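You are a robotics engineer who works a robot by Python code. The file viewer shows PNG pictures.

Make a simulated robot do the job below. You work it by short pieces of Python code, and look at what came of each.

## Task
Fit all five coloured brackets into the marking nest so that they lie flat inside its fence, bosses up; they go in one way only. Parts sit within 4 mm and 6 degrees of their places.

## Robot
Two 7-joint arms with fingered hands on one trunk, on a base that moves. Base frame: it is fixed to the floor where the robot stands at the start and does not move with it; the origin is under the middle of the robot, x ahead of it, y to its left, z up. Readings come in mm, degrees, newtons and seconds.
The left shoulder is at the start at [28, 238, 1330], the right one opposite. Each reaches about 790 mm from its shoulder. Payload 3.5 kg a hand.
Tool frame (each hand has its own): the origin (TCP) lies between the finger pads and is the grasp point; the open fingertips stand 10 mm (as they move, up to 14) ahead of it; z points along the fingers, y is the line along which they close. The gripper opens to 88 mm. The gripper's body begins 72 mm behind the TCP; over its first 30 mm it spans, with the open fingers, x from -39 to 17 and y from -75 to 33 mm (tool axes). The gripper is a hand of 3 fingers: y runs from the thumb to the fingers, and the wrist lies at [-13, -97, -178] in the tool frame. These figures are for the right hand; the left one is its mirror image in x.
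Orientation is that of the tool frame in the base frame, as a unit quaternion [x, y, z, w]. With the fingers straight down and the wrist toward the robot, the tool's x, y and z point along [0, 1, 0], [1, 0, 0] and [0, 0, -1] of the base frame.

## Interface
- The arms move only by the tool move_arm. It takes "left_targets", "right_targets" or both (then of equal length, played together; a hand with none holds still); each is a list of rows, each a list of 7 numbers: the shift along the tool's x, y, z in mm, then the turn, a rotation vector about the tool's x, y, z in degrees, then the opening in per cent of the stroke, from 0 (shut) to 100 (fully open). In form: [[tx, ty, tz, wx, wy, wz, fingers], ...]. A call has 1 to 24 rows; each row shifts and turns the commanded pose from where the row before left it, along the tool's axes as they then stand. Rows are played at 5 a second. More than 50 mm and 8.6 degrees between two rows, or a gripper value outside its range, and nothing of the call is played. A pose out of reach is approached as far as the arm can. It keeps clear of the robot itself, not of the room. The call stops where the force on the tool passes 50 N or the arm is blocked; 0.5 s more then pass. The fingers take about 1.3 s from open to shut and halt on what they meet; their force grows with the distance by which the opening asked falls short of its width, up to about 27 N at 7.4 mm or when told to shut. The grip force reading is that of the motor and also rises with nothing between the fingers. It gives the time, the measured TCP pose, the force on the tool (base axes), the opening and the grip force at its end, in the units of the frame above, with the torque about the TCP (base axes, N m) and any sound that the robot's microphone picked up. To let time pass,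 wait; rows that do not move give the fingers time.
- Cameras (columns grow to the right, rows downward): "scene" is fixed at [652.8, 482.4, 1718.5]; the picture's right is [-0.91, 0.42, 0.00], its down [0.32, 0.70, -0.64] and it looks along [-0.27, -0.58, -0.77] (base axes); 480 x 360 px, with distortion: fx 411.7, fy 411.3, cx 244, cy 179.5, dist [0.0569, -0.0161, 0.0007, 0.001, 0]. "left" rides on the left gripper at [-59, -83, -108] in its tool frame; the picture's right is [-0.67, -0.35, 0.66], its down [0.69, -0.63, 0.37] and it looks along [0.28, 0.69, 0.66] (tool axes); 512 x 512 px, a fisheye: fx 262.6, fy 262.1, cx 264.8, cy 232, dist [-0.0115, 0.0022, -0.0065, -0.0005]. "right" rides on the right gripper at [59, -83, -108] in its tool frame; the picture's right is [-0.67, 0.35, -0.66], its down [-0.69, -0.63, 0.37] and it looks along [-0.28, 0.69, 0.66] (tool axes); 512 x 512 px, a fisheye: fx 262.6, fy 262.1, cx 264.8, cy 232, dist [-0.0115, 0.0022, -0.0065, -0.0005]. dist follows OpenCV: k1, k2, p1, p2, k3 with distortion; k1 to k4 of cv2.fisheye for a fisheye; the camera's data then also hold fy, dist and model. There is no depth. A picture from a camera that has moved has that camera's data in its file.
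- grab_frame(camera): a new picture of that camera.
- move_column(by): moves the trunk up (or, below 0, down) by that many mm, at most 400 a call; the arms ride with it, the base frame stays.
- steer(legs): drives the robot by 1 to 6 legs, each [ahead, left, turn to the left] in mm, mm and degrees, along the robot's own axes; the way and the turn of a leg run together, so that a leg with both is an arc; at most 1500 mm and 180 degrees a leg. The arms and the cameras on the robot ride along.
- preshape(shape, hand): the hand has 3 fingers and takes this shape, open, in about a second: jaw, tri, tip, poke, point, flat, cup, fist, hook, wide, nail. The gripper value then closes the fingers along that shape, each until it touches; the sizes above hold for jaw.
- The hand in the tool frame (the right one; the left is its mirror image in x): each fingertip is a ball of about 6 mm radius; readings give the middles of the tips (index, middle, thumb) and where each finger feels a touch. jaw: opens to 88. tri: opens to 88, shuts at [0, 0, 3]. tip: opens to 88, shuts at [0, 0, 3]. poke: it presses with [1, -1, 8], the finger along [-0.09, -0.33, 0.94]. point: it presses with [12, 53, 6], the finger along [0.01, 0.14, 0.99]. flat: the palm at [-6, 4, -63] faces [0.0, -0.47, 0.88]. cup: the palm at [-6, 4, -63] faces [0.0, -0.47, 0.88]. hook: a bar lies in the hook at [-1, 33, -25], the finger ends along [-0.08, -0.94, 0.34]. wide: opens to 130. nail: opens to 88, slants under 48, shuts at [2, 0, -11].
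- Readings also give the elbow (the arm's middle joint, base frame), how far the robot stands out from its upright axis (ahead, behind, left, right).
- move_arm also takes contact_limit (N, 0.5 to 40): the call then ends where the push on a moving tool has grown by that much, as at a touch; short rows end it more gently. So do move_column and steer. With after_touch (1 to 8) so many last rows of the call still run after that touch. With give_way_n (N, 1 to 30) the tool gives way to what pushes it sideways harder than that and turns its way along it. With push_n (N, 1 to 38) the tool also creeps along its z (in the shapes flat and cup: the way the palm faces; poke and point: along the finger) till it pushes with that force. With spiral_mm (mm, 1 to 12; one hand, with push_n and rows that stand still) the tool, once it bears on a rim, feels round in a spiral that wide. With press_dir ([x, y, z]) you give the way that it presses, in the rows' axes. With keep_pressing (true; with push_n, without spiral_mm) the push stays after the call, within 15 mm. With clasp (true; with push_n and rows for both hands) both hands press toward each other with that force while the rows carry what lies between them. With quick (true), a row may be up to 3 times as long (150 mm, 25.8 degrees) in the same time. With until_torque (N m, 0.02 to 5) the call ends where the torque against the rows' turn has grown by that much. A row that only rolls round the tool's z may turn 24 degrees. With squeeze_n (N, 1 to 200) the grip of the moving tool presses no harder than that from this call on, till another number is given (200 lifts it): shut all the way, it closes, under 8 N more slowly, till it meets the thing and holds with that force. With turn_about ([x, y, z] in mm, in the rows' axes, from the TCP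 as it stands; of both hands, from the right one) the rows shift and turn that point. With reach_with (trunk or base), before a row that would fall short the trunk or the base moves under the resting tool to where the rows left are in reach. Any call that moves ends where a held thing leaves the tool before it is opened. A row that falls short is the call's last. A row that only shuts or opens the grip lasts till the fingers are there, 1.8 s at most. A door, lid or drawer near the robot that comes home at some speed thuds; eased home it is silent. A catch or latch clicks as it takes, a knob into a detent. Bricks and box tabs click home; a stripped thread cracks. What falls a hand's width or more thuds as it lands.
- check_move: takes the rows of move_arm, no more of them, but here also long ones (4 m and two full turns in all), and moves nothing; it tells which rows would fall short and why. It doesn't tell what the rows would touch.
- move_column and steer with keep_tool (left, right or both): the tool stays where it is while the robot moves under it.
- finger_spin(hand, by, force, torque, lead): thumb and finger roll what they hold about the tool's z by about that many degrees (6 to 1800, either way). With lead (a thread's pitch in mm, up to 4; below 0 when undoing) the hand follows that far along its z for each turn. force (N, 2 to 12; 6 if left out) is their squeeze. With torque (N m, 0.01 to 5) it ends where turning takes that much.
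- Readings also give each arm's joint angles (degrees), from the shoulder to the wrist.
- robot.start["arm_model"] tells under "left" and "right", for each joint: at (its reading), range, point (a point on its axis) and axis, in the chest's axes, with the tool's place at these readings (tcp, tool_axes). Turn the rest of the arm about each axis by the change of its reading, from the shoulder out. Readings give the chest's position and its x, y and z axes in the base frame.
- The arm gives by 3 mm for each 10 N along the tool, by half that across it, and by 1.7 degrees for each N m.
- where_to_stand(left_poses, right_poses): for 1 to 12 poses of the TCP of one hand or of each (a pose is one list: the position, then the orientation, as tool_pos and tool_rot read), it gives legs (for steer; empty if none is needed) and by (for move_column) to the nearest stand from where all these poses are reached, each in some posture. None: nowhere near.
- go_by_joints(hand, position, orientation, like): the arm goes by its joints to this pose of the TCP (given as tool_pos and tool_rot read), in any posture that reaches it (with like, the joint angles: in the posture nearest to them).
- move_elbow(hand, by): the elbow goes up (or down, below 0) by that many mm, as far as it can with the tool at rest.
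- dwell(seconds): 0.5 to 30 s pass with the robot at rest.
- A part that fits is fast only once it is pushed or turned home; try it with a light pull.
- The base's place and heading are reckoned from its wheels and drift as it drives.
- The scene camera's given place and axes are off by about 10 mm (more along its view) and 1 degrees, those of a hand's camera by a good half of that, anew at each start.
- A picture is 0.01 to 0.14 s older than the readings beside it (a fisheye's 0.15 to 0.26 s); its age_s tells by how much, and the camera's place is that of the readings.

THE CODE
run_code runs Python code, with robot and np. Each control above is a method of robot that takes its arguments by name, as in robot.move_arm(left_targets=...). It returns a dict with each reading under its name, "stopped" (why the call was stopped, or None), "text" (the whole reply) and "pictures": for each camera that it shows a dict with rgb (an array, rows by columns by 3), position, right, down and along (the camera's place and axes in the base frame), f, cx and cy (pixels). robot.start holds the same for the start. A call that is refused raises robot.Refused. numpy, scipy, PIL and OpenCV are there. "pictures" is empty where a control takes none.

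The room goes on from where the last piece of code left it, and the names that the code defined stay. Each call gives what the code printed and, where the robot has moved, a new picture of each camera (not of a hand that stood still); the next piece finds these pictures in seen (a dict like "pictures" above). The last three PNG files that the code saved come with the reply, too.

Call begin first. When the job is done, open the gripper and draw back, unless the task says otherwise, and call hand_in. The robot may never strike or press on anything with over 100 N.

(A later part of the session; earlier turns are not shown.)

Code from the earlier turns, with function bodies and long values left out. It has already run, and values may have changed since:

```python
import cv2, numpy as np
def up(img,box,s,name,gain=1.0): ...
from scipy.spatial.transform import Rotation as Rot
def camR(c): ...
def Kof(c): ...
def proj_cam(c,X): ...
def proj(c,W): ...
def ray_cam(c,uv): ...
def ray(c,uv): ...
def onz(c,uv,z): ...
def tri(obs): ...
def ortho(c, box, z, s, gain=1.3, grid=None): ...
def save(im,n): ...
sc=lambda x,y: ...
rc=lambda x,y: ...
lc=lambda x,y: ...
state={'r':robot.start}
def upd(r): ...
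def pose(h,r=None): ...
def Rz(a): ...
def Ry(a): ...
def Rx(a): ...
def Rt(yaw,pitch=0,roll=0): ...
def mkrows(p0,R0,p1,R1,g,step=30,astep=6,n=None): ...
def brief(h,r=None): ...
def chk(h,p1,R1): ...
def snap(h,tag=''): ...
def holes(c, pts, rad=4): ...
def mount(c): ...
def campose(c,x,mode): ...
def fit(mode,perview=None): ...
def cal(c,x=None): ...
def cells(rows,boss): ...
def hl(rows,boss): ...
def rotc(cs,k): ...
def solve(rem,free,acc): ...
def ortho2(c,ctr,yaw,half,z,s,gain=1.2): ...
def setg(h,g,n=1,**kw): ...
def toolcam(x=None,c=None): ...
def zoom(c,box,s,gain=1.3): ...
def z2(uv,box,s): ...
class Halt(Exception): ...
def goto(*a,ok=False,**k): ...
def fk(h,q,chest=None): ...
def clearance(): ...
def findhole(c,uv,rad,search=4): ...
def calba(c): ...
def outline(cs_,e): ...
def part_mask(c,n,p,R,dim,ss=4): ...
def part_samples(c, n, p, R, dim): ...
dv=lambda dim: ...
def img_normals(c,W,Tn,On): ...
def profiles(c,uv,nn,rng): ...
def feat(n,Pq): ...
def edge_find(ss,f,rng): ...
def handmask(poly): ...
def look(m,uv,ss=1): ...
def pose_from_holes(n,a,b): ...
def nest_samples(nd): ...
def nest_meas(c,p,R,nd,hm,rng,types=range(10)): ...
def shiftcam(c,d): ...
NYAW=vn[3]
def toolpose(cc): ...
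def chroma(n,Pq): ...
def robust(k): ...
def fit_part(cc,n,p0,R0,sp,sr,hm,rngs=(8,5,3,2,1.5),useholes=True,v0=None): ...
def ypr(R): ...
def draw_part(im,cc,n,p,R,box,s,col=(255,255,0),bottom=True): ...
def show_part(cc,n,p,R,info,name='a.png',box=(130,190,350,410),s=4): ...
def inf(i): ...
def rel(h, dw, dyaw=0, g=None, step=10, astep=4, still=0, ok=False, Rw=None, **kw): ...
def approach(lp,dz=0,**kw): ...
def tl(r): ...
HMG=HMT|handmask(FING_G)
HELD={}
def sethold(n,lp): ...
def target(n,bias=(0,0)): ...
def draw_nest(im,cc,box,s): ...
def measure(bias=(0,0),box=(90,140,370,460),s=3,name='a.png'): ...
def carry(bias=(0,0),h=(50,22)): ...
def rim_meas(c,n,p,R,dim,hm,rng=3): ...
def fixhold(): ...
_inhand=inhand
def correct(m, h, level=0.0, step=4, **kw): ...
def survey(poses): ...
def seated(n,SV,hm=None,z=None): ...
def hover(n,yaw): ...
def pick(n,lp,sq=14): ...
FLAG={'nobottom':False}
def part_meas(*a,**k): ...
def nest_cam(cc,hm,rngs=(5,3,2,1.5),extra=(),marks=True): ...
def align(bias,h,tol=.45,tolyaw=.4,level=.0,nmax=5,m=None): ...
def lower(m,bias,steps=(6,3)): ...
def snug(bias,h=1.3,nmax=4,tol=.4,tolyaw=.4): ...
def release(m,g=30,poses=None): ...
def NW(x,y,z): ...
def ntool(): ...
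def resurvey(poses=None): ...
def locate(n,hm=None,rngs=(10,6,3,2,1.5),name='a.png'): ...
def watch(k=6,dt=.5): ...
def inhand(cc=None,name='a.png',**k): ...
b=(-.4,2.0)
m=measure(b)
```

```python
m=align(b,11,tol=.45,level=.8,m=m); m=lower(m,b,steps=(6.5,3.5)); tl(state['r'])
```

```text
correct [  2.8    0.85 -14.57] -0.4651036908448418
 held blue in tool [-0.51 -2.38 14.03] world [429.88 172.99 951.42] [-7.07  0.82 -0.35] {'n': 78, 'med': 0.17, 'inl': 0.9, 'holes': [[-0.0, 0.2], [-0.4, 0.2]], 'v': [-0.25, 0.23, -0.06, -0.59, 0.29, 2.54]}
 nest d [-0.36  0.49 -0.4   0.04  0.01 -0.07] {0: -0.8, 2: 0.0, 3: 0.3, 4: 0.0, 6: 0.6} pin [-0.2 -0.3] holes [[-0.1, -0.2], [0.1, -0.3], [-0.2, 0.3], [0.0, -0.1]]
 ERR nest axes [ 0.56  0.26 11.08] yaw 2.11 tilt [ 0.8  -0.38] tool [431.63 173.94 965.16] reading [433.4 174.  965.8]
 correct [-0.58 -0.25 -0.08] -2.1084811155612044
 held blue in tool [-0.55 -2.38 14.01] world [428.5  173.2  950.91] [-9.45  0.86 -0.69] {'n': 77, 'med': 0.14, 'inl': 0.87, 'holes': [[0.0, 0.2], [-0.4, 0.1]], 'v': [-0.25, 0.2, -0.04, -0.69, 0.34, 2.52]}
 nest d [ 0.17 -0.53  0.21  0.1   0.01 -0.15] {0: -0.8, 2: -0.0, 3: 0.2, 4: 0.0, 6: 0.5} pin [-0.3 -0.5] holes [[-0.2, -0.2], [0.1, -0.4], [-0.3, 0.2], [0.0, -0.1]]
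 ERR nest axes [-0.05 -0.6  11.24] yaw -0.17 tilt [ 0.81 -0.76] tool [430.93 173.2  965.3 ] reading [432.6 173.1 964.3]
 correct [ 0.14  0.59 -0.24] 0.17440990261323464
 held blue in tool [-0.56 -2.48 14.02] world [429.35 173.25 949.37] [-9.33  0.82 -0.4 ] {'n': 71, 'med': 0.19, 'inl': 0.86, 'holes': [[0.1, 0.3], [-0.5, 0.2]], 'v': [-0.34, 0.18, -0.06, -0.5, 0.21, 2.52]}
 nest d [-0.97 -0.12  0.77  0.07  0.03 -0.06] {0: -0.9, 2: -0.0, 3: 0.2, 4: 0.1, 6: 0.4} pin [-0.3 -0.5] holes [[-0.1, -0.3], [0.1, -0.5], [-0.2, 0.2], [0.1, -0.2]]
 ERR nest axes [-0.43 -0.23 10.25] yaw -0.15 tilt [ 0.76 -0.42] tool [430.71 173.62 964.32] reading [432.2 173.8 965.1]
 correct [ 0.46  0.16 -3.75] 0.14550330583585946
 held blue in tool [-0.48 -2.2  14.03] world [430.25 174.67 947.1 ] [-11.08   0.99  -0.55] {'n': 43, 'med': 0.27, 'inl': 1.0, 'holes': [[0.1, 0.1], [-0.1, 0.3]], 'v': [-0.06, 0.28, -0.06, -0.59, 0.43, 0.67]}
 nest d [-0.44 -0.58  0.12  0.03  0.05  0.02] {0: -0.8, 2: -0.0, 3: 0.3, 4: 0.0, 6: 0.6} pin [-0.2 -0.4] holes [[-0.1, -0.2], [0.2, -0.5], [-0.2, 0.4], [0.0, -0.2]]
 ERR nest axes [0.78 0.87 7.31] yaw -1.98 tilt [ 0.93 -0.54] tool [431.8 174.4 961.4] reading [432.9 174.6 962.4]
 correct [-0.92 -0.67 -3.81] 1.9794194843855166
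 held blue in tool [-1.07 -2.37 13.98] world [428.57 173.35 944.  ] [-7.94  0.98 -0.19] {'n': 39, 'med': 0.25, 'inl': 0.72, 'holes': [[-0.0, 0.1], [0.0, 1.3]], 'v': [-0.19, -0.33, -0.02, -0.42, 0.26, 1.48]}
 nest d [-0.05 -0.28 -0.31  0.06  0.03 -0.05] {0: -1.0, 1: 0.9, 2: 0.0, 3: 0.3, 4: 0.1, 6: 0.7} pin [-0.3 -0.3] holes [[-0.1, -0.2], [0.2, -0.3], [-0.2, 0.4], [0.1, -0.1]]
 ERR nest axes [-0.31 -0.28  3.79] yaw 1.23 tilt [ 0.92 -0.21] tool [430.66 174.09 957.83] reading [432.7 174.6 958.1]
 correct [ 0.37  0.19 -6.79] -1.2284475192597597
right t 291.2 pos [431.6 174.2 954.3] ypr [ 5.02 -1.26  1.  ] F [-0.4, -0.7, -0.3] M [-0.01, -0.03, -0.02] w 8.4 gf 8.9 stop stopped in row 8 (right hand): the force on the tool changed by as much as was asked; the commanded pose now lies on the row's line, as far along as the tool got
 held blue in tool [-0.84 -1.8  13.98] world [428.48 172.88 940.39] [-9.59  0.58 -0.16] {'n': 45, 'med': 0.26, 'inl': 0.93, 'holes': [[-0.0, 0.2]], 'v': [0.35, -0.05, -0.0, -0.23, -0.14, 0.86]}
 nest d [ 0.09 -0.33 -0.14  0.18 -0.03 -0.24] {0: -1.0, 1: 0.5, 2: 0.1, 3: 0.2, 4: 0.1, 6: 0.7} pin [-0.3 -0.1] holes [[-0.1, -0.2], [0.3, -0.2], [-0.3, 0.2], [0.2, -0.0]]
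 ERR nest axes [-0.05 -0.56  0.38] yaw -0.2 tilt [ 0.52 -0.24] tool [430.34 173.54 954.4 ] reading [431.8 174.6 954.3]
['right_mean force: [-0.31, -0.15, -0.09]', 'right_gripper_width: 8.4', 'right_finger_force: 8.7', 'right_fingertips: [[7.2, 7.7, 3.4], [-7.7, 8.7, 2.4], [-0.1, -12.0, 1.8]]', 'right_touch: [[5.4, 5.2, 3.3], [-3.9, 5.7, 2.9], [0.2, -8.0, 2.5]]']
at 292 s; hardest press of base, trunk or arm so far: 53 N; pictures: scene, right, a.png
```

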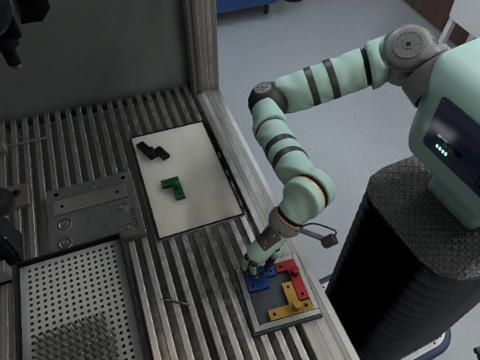

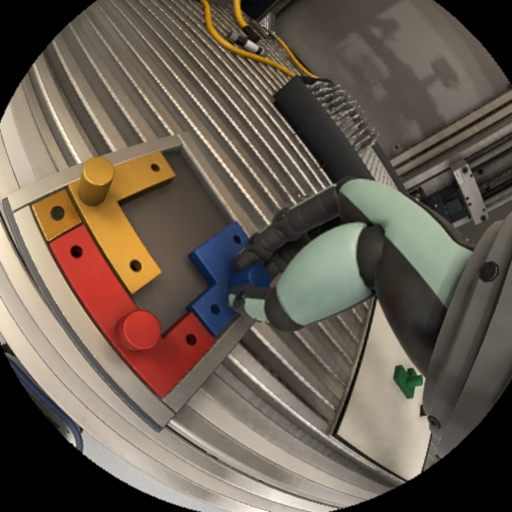

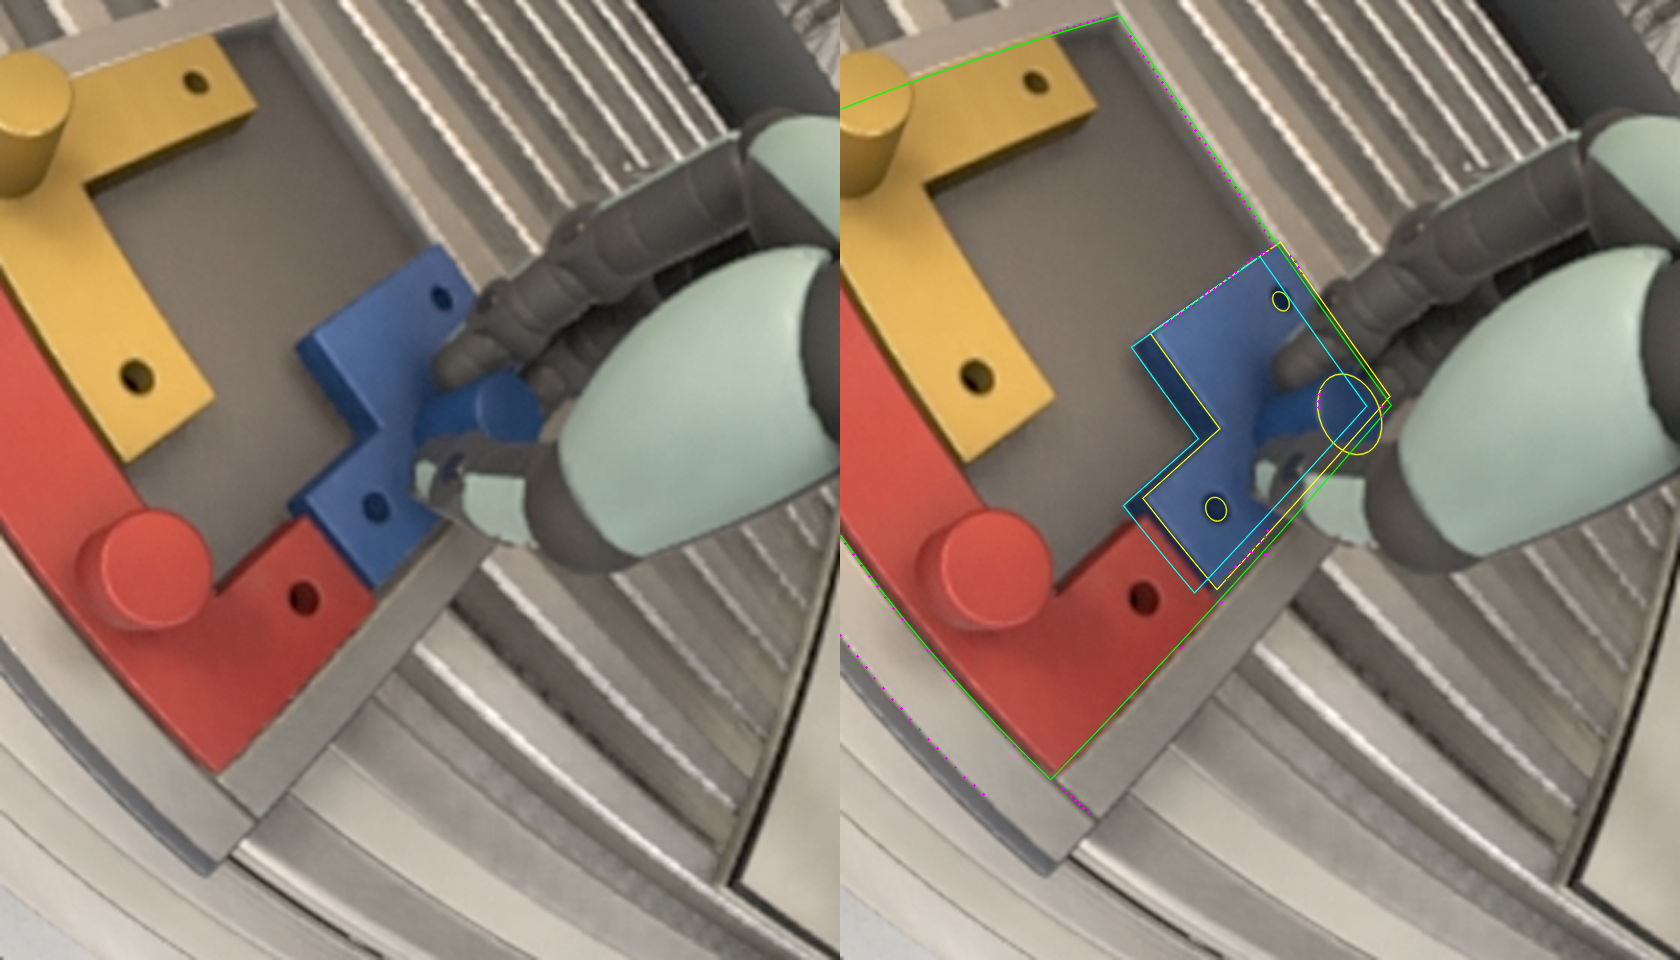

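```python
FLAG['nobottom']=True
r=rel('right',Rz(NYAW)@np.array([0,-4,0]),step=.5,contact_limit=2,ok=True); m=measure(); print(state['r']['right_mean force'])
r=rel('right',Rz(NYAW)@np.array([2.5,0,0]),step=.5,contact_limit=2,ok=True); m=measure(); print(state['r']['right_mean force'])
r=rel('right',[0,0,-3],step=.5,contact_limit=2.5,ok=True); m=measure(name='b.png'); print(state['r']['right_mean force'])
FLAG['nobottom']=False
SV=release(m,poses=[([480,185,1000],Rt(25)),([465,225,1000],Rt(75))])
```

```text
held blue in tool [-0.49 -1.58 13.97] world [430.28 169.88 941.06] [-9.51  0.18  0.46] {'n': 46, 'med': 0.28, 'inl': 0.89, 'holes': [[-0.0, 0.6], [-0.1, -0.2]], 'v': [0.55, 0.32, 0.01, 0.36, -0.63, 0.85]}
 nest d [-1.43  0.01 -0.09  0.03  0.03 -0.06] {0: -0.8, 2: 0.0, 3: 0.4, 4: 0.0, 6: 0.8} pin [-0.2 -0.1] holes [[-0.4, -0.3], [0.2, -0.3], [-0.3, 0.4], [-0.0, -0.1]]
 ERR nest axes [ 0.06 -1.44  1.05] yaw -0.35 tilt [0.15 0.42] tool [430.2  170.25 955.06] reading [430.7 169.7 955.3]
[0.36, 1.8, -0.34]
 held blue in tool [-0.46 -1.79 14.  ] world [430.93 169.02 940.97] [-9.52  0.62  0.33] {'n': 45, 'med': 0.26, 'inl': 0.84, 'holes': [[0.3, 0.8], [-0.1, -0.1]], 'v': [0.33, 0.33, -0.02, 0.28, -0.13, 0.86]}
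 nest d [-1.03  0.51  0.27  0.09  0.04 -0.02] {0: -0.7, 2: -0.0, 3: -1.2, 4: 0.0, 6: 0.8} pin [-0.2 -0.1] holes [[-0.3, -0.2], [0.3, -0.2], [-0.3, 0.5], [0.1, -0.0]]
 ERR nest axes [ 1.27 -1.5   1.36] yaw -0.35 tilt [0.54 0.34] tool [431.58 169.97 955.4 ] reading [433.9 170.7 955.7]
[-0.77, 2.3, 1.16]
right t 298.0 pos [431.2 168.9 955.6] ypr [ 4.45 -1.25  0.84] F [-1.2, 2.0, 1.3] M [-0.01, -0.02, -0.04] w 7.5 gf 8.8 stop stopped in row 6 (right hand): the force on the tool changed by as much as was asked; the commanded pose now lies on the row's line, as far along as the tool got
 held blue in tool [-0.3  -1.99 13.96] world [430.74 169.01 940.5 ] [-10.07   0.28   0.54] {'n': 20, 'med': 0.28, 'inl': 0.85, 'holes': [[0.2, 1.2], [0.1, -0.3]], 'v': [0.12, 0.47, 0.02, 0.42, -0.51, 0.29]}
 nest d [-0.95  0.48  0.24  0.05  0.03 -0.05] {0: -0.8, 2: 0.0, 3: 0.4, 4: 0.0, 6: 0.6} pin [-0.3 -0.2] holes [[-0.3, -0.2], [0.2, -0.4], [-0.3, 0.4], [0.0, -0.1]]
 ERR nest axes [ 1.1  -1.65  0.84] yaw -0.9 tilt [0.23 0.52] tool [431.6  169.71 954.84] reading [431.2 168.9 955.7]
[-1.3, 2.66, 1.1]
['right_mean force: [-0.44, 0.8, 0.55]', 'right_gripper_width: 24.3', 'right_finger_force: 0.1', 'right_fingertips: [[6.8, 18.6, 4.2], [-6.9, 18.6, 4.0], [-0.1, -19.8, 2.5]]']
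 nest d [-0.59  0.03 -0.26 -0.01  0.01  0.03] {0: -0.0, 1: 0.1, 2: 0.1, 3: -0.0, 6: 0.6} pin [ 0.  -0.5] holes [[0.1, 0.4], [-0.1, -0.1], [-0.1, 0.1], [-0.1, 0.0]]
 nest d [-0.92  0.72  0.65 -0.02  0.05  0.03] {0: -0.1, 1: -0.0, 3: -0.3, 4: 0.0, 5: 0.3} pin [0. 0.] holes [[-0.1, -0.2], [-0.2, 0.0], [-0.1, -0.2], [-0.1, -0.0]]
red offset [-0.59 -0.47] top z 939.72 yaw -0.11 holes 4 res 0.22
yellow offset [-0.41  0.7 ] top z 940.05 yaw 0.02 holes 4 res 0.08
blue offset [ 0.89 -0.97] top z 939.47 yaw -0.18 holes 4 res 0.38
red offset [-0.57 -0.51] top z 939.99 yaw -0.12 holes 4 res 0.25
yellow offset [-0.41  0.72] top z 940.0 yaw 0.01 holes 4 res 0.08
blue offset [ 0.76 -0.98] top z 939.99 yaw -0.2 holes 4 res 0.32
at 307 s; hardest press of base, trunk or arm so far: 53 N; pictures: scene, right, b.png, a.png
```

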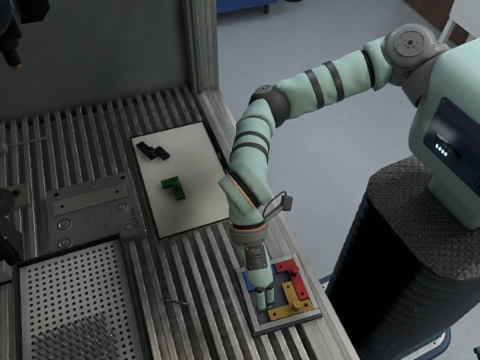

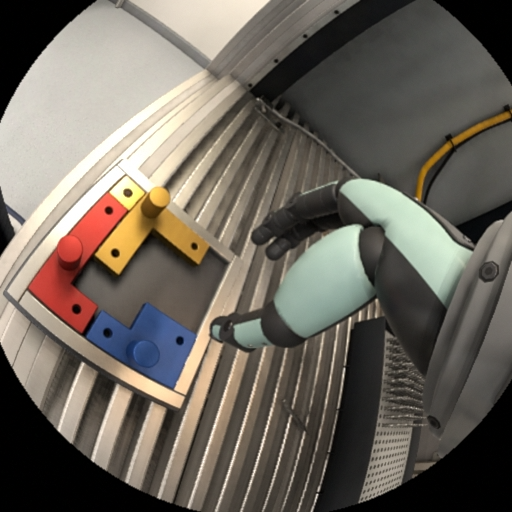

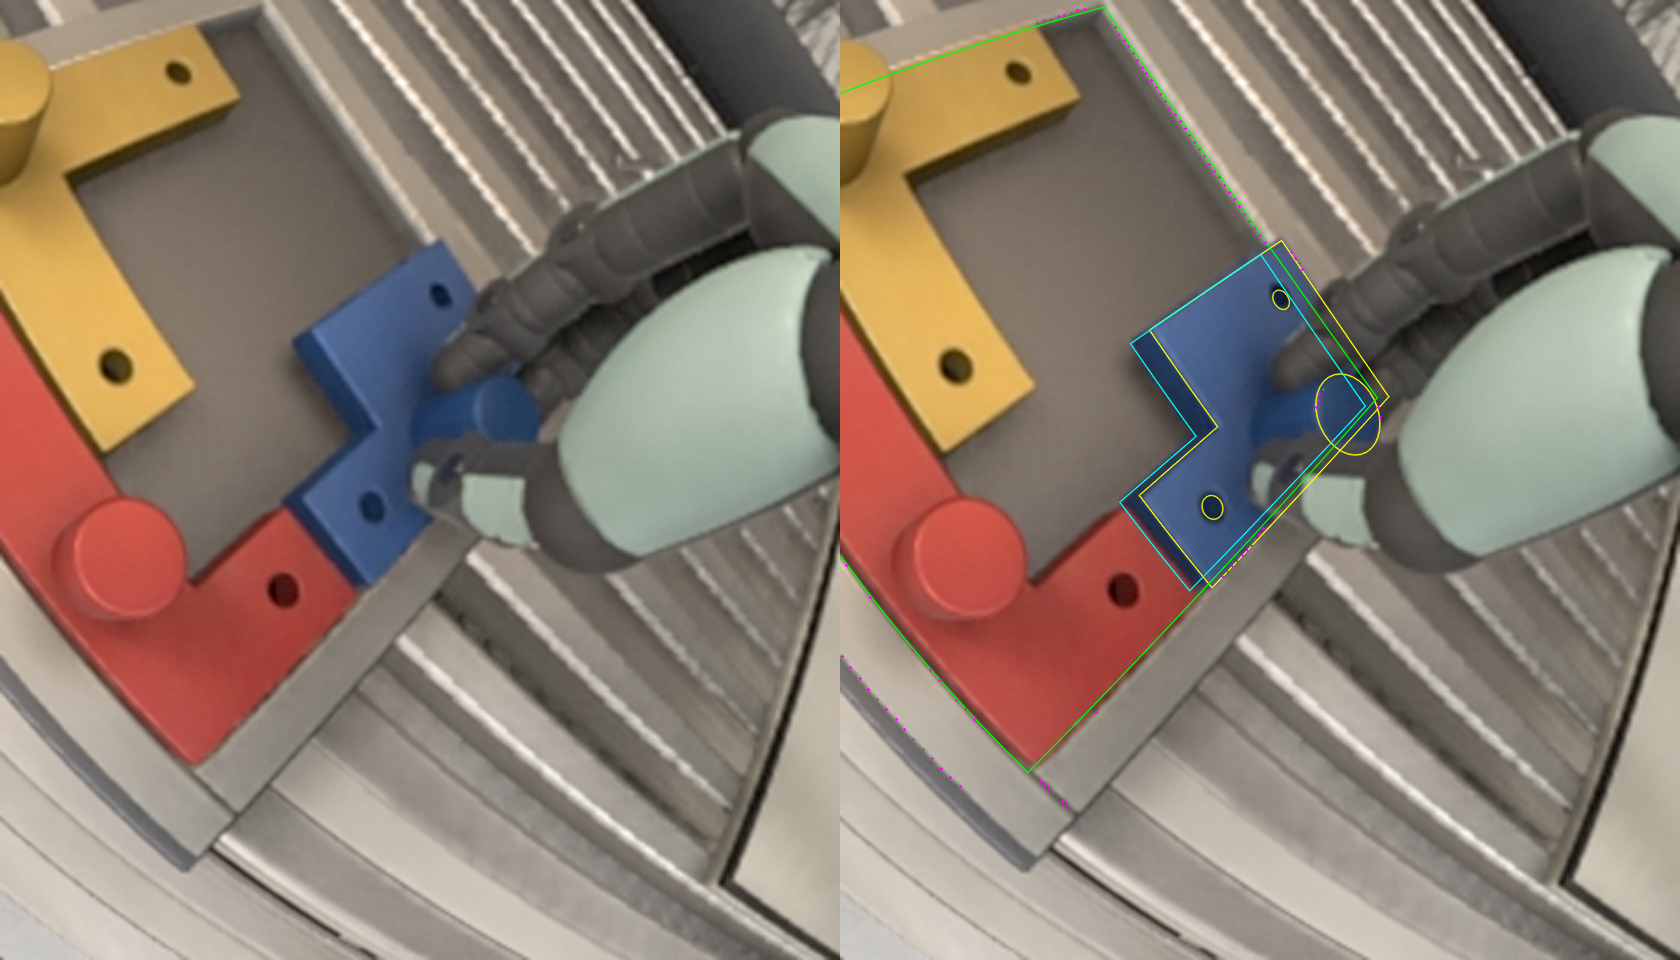

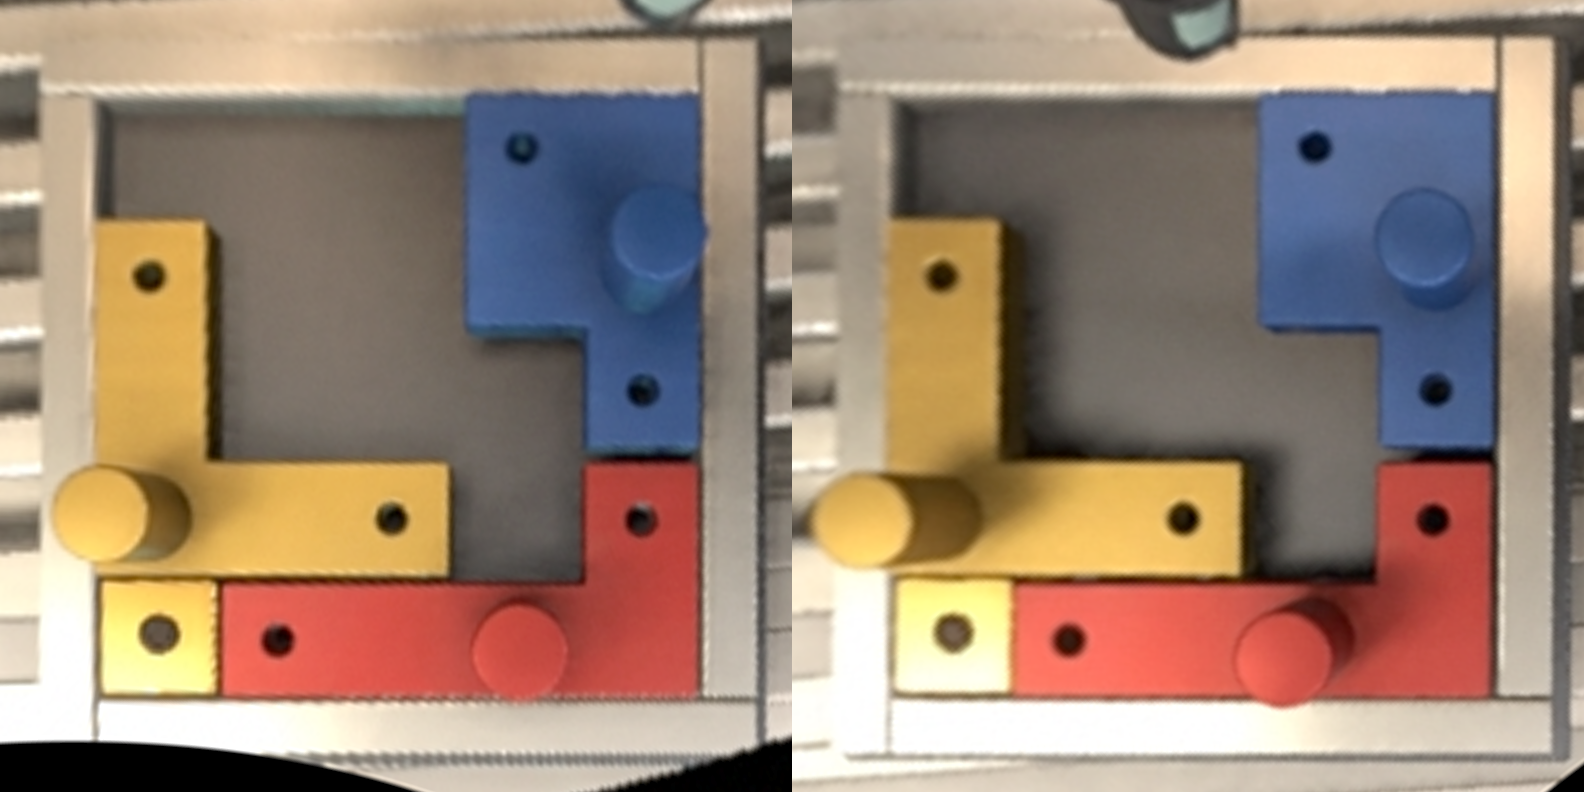

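```python
print(chk('right',NW(0,0,955),Rt(103)).split('\n')[0])
goto('right',[480,60,1020],Rt(45),quiet=True)
lp=hover('black',38)
```

```text
every row is in reach
right t 312.6 pos [ 526.9 -234.1 1009.6] ypr [37.79  0.31  0.1 ] F [0.7, 0.7, 0.0] M [0.01, -0.05, -0.03] w 52.8 gf 0.0 stop None
post 124 wall 184 low 235 elbow [ 174. -274. 1150.] q [54.3, 66.3, -28.6, 60.5, 119.0, -84.6, -16.0]
right t 313.6 pos [ 528.  -238.1  977.8] ypr [38.15  0.05 -0.15] F [0.0, -0.8, 0.5] M [0.01, 0.0, 0.06] w 52.8 gf 0.1 stop None
post 123 wall 181 low 220 elbow [ 173. -271. 1135.] q [51.5, 64.2, -28.0, 58.9, 117.2, -81.5, -20.4]
black at [ 527.55 -237.6   933.93] [18.19 -0.02 -0.03] {'n': 98, 'med': 0.22, 'inl': 0.91, 'holes': [[0.0, 0.4]], 'v': [0.38, -1.18, -0.27, -0.03, -0.03, -0.14]}
 tool(cam) [ 526.43 -238.4   976.91] [38.15  0.02 -0.04]  reading [ 528.1 -238.   978.2]  boss-tool [  1.12   0.79 -42.98]
at 314 s; hardest press of base, trunk or arm so far: 53 N; pictures: scene, right, a.png
```

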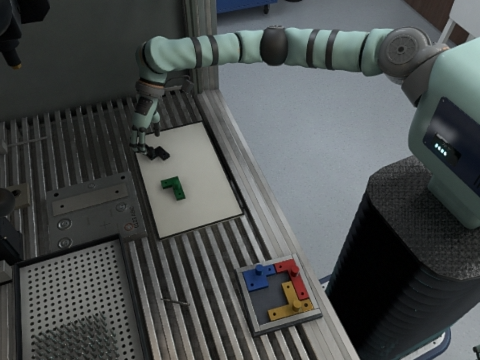

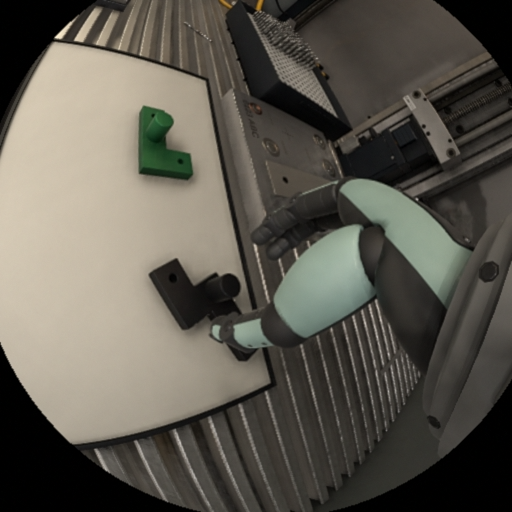

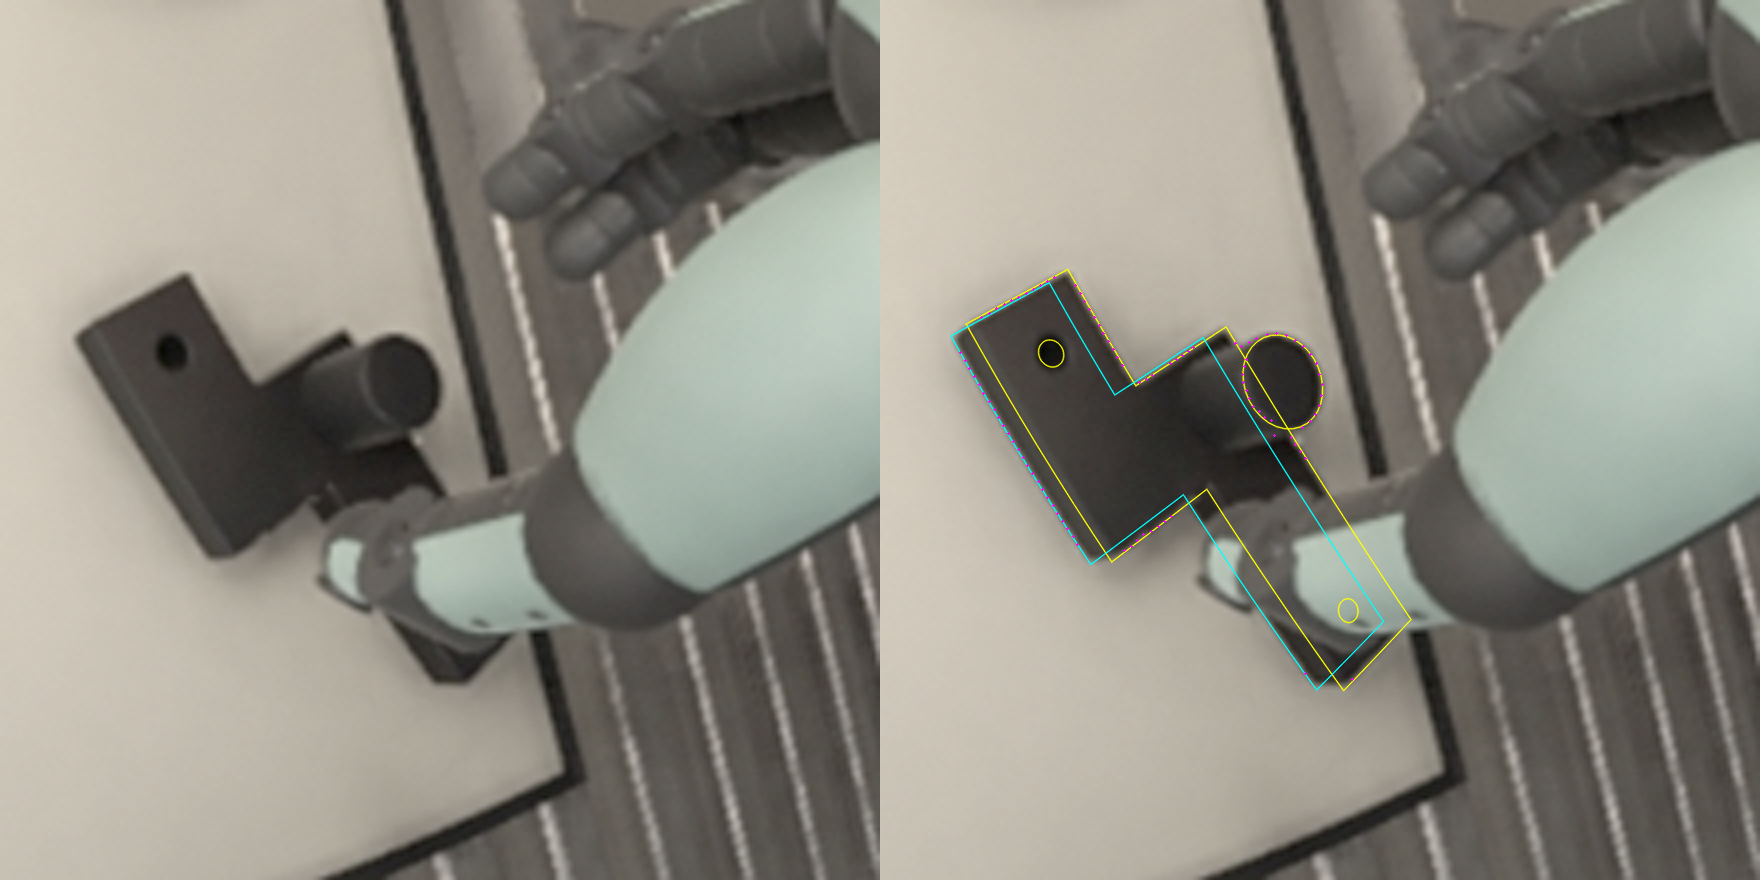

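```python
GOFF=np.array([0.,-1.0,14.])
pick('black',lp,sq=9)
goto('right',[490,-200,1003],Rt(45),step=15); watch(6); inhand()
```

```text
move [  1.9    1.42 -28.98]
black at [ 527.08 -236.55  933.76] [18.51 -0.02  0.05] {'n': 82, 'med': 0.17, 'inl': 0.99, 'holes': [[-0.0, 0.4]], 'v': [-0.47, 1.05, -0.44, 0.06, -0.01, 0.32]}
 tool(cam) [ 529.04 -236.19  947.53] [38.25 -0.11  0.03]  reading [ 530.9 -236.5  947.7]  boss-tool [ -1.96  -0.37 -13.77]
 boss in tool [ 0.92 -1.79 13.77]
 move [-1.19  0.23  0.23]
black at [ 526.98 -236.86  933.76] [18.5  -0.02  0.04] {'n': 81, 'med': 0.2, 'inl': 0.99, 'holes': [[0.1, 0.4]], 'v': [-0.57, 0.75, -0.44, 0.05, -0.01, 0.31]}
 tool(cam) [ 527.67 -236.27  947.64] [38.14 -0.02 -0.1 ]  reading [ 528.4 -237.   949. ]  boss-tool [ -0.69  -0.59 -13.87]
 boss in tool [-0.01 -0.91 13.87]
['right_mean force: [0.05, 0.11, -0.13]', 'right_gripper_width: 7.8', 'right_finger_force: 6.9', 'right_fingertips: [[7.0, 8.7, 3.3], [-6.7, 9.7, 4.0], [0.5, -11.6, 2.9]]', 'right_touch: [[4.4, 5.7, 3.0], [-5.4, 7.0, 4.4], [-0.8, -7.8, 2.5]]']
black at [ 527.99 -237.51  933.96] [17.12 -0.01  0.  ] {'n': 97, 'med': 0.1, 'inl': 1.0, 'holes': [[-0.2, -0.1], [0.1, 0.5]], 'v': [0.44, 0.1, -0.24, 0.0, -0.01, -1.07]}
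 tool(cam) [ 527.69 -236.44  947.56] [38.15 -0.04 -0.1 ]  reading [ 528.4 -237.1  949. ]  boss-tool [  0.3   -1.07 -13.6 ]
 held black in tool [-1.06 -0.41 13.86] world [ 527.82 -236.84  941.98] [17.72  1.14  2.29] {'n': 100, 'med': 0.06, 'inl': 0.99, 'holes': [[-0.4, 0.2], [-0.1, 1.1]], 'v': [0.05, -0.03, -0.26, 1.83, 1.77, 0.59]}
 held black in tool [-1.07 -0.39 13.95] world [ 528.56 -237.45  989.62] [17.73  1.27  2.61] {'n': 95, 'med': 0.07, 'inl': 0.99, 'holes': [[-0.2, -0.0], [-0.3, 0.8]], 'v': [0.08, -0.03, -0.36, 2.1, 1.96, 0.55]}
['right_mean force: [-0.06, -0.36, -0.85]', 'right_gripper_width: 7.9', 'right_finger_force: 9.1', 'right_fingertips: [[7.0, 8.7, 3.3], [-7.5, 10.0, 3.6], [0.6, -12.5, 2.1]]', 'right_touch: [[4.1, 6.6, 3.9], [-5.1, 6.9, 3.9], [-1.3, -8.2, 2.4]]']
[-20.45   1.3    2.68]
right t 325.5 pos [ 489.1 -199.9 1003.5] ypr [44.82 -0.09 -0.21] F [0.8, -0.8, -0.6] M [0.05, -0.02, 0.01] w 7.9 gf 9.1 stop None
326.0 [-0.97 -0.38 13.8 ] [-20.33   1.21   2.93] 109 1.0 thumb [0.6, -12.5, 2.1] 8.5
326.5 [-0.98 -0.43 13.79] [-20.17   1.36   2.88] 109 0.98 thumb [0.6, -12.5, 2.1] 8.8
327.0 [-0.97 -0.44 13.77] [-20.16   1.41   2.86] 110 0.97 thumb [0.6, -12.5, 2.1] 8.8
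327.5 [-0.98 -0.44 13.78] [-20.16   1.35   2.88] 109 0.99 thumb [0.6, -12.5, 2.1] 8.8
328.0 [-0.97 -0.44 13.77] [-20.16   1.37   2.87] 109 0.98 thumb [0.6, -12.5, 2.1] 8.9
328.5 [-0.98 -0.44 13.77] [-20.18   1.34   2.86] 109 0.98 thumb [0.6, -12.5, 2.1] 8.5
 held black in tool [-1.01 -0.38 13.91] world [ 489.29 -200.77  990.65] [24.66  1.35  2.77] {'n': 109, 'med': 0.07, 'inl': 0.99, 'holes': [[-0.4, 0.2], [-0.2, 0.9]], 'v': [0.05, 0.03, -0.31, 1.86, 2.42, 0.82]}
at 329 s; hardest press of base, trunk or arm so far: 53 N; pictures: scene, right, b.png, a.png
```

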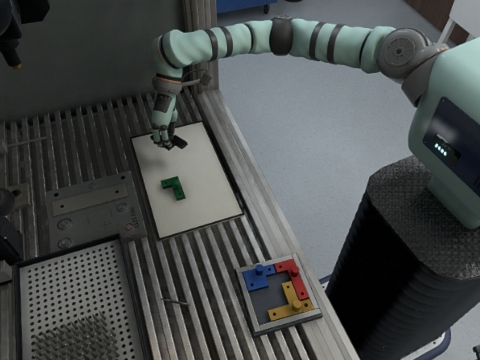

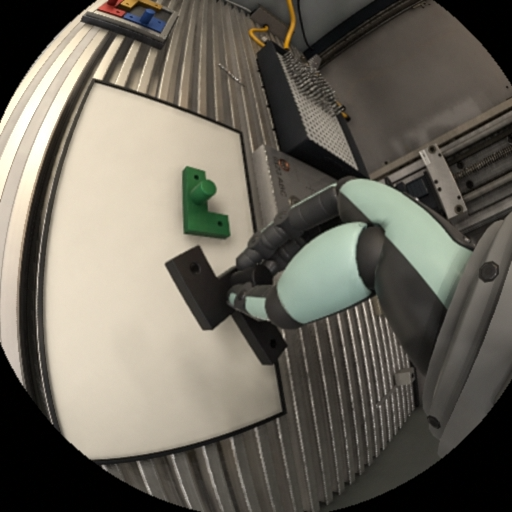

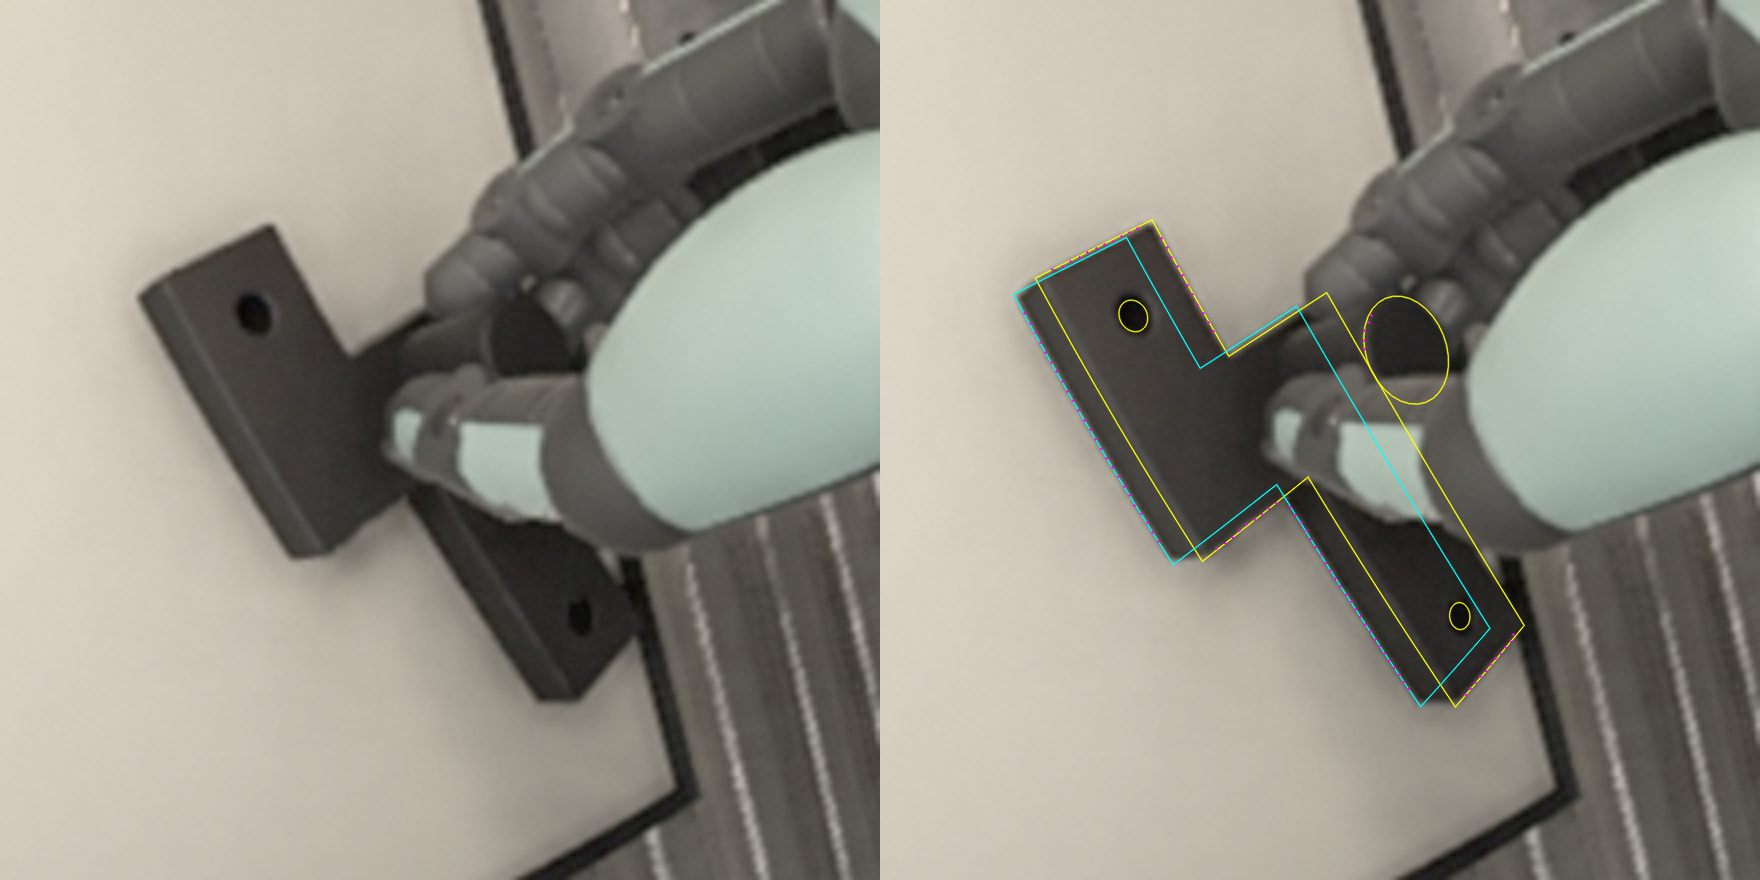

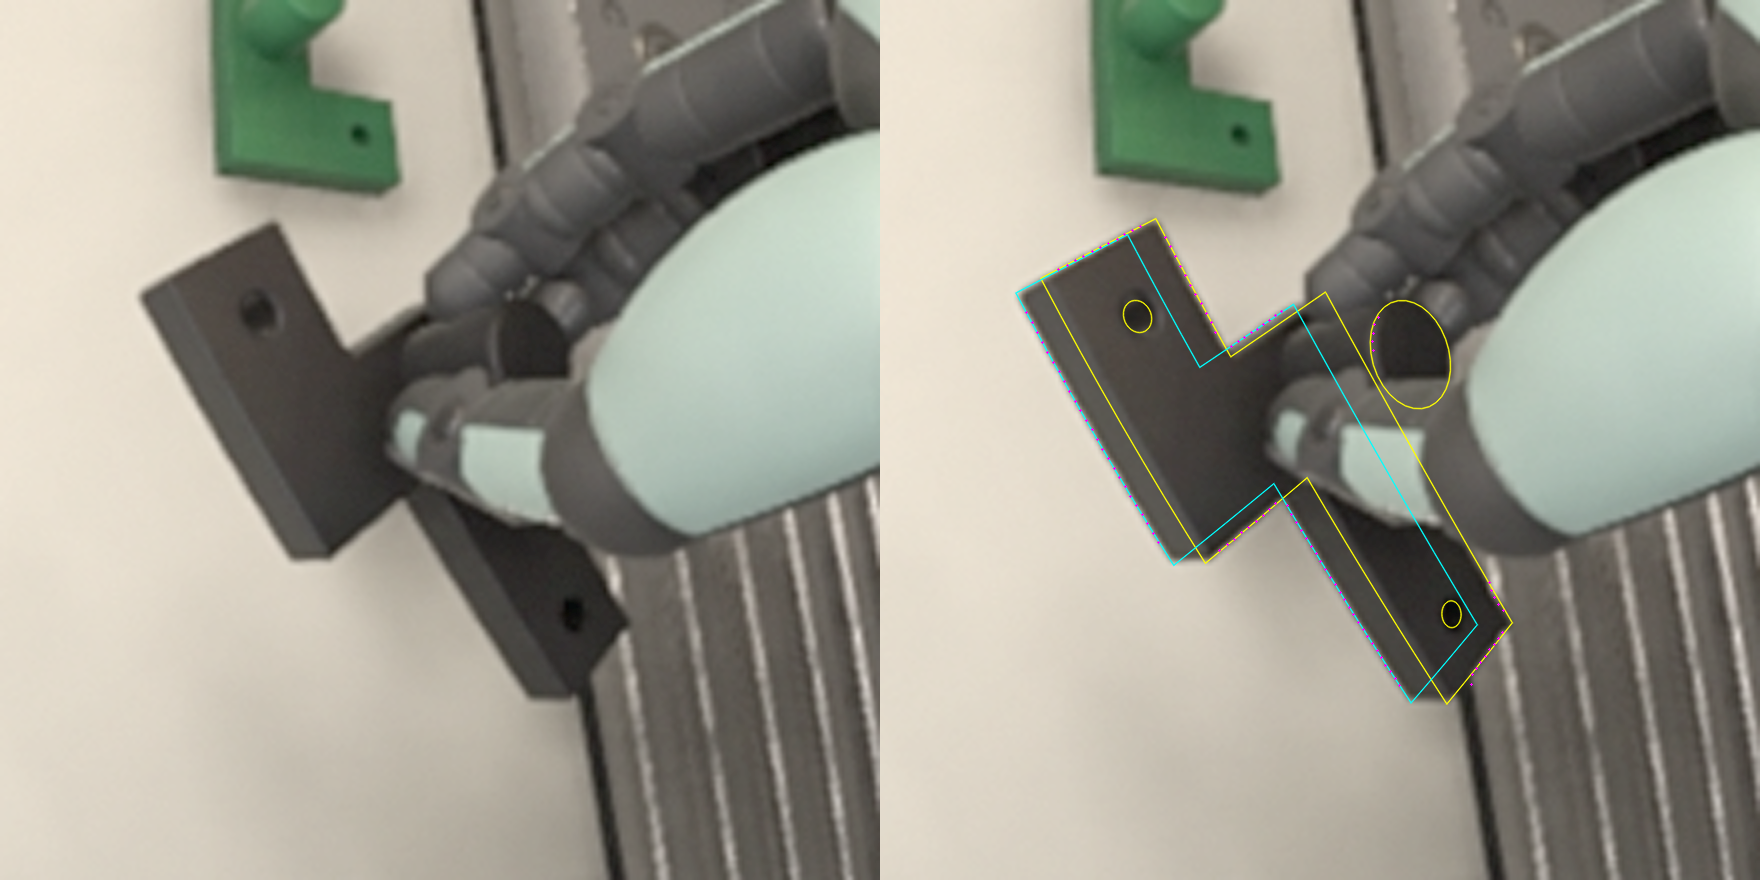

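```python
fixhold(); b=(-.25,.1)
goto('right',[480,0,1010],Rt(70),step=25)
carry(b,h=(55,34)); m=measure(b,box=(90,160,370,480))
```

```text
right t 331.4 pos [ 480.2   -0.2 1009.1] ypr [69.96 -0.07  0.25] F [-1.0, 0.8, -1.3] M [0.0, -0.01, -0.01] w 6.7 gf 9.4 stop None
right t 334.0 pos [ 413.1  219.9 1011.7] ypr [101.02  -0.33  -0.15] F [-0.5, 1.2, -1.0] M [0.01, 0.0, -0.02] w 6.7 gf 8.7 stop None
right t 335.1 pos [413.  218.9 986.2] ypr [101.02   0.35  -0.08] F [-0.2, 0.4, -0.4] M [-0.01, -0.02, -0.01] w 6.7 gf 8.9 stop None
post 329 wall 391 low 190 elbow [ 274.  -99. 1105.] q [69.2, 29.6, -47.9, 84.5, 118.3, -92.0, -14.1]
 held black in tool [-1.4  -0.39 13.96] world [414.09 217.86 973.49] [81.53  1.63  3.42] {'n': 102, 'med': 0.13, 'inl': 0.98, 'holes': [[-0.4, 0.0], [-0.3, 1.1]], 'v': [0.39, 0.07, -0.05, 0.38, 0.8, 0.65]}
 nest d [-1.57  2.06 -1.6  -0.03 -0.03  0.13] {0: 0.3, 2: 0.4, 4: 0.0} pin [-0.  0.] holes [[0.1, -0.1], [-0.1, -0.1], [-0.1, -0.2], [0.0, -0.3]]
 ERR nest axes [-1.87  1.17 31.79] yaw 0.55 tilt [1.66 3.51] tool [410.99 220.04 985.75] reading [413.  218.9 986.3]
at 336 s; hardest press of base, trunk or arm so far: 53 N; pictures: scene, right, a.png
```

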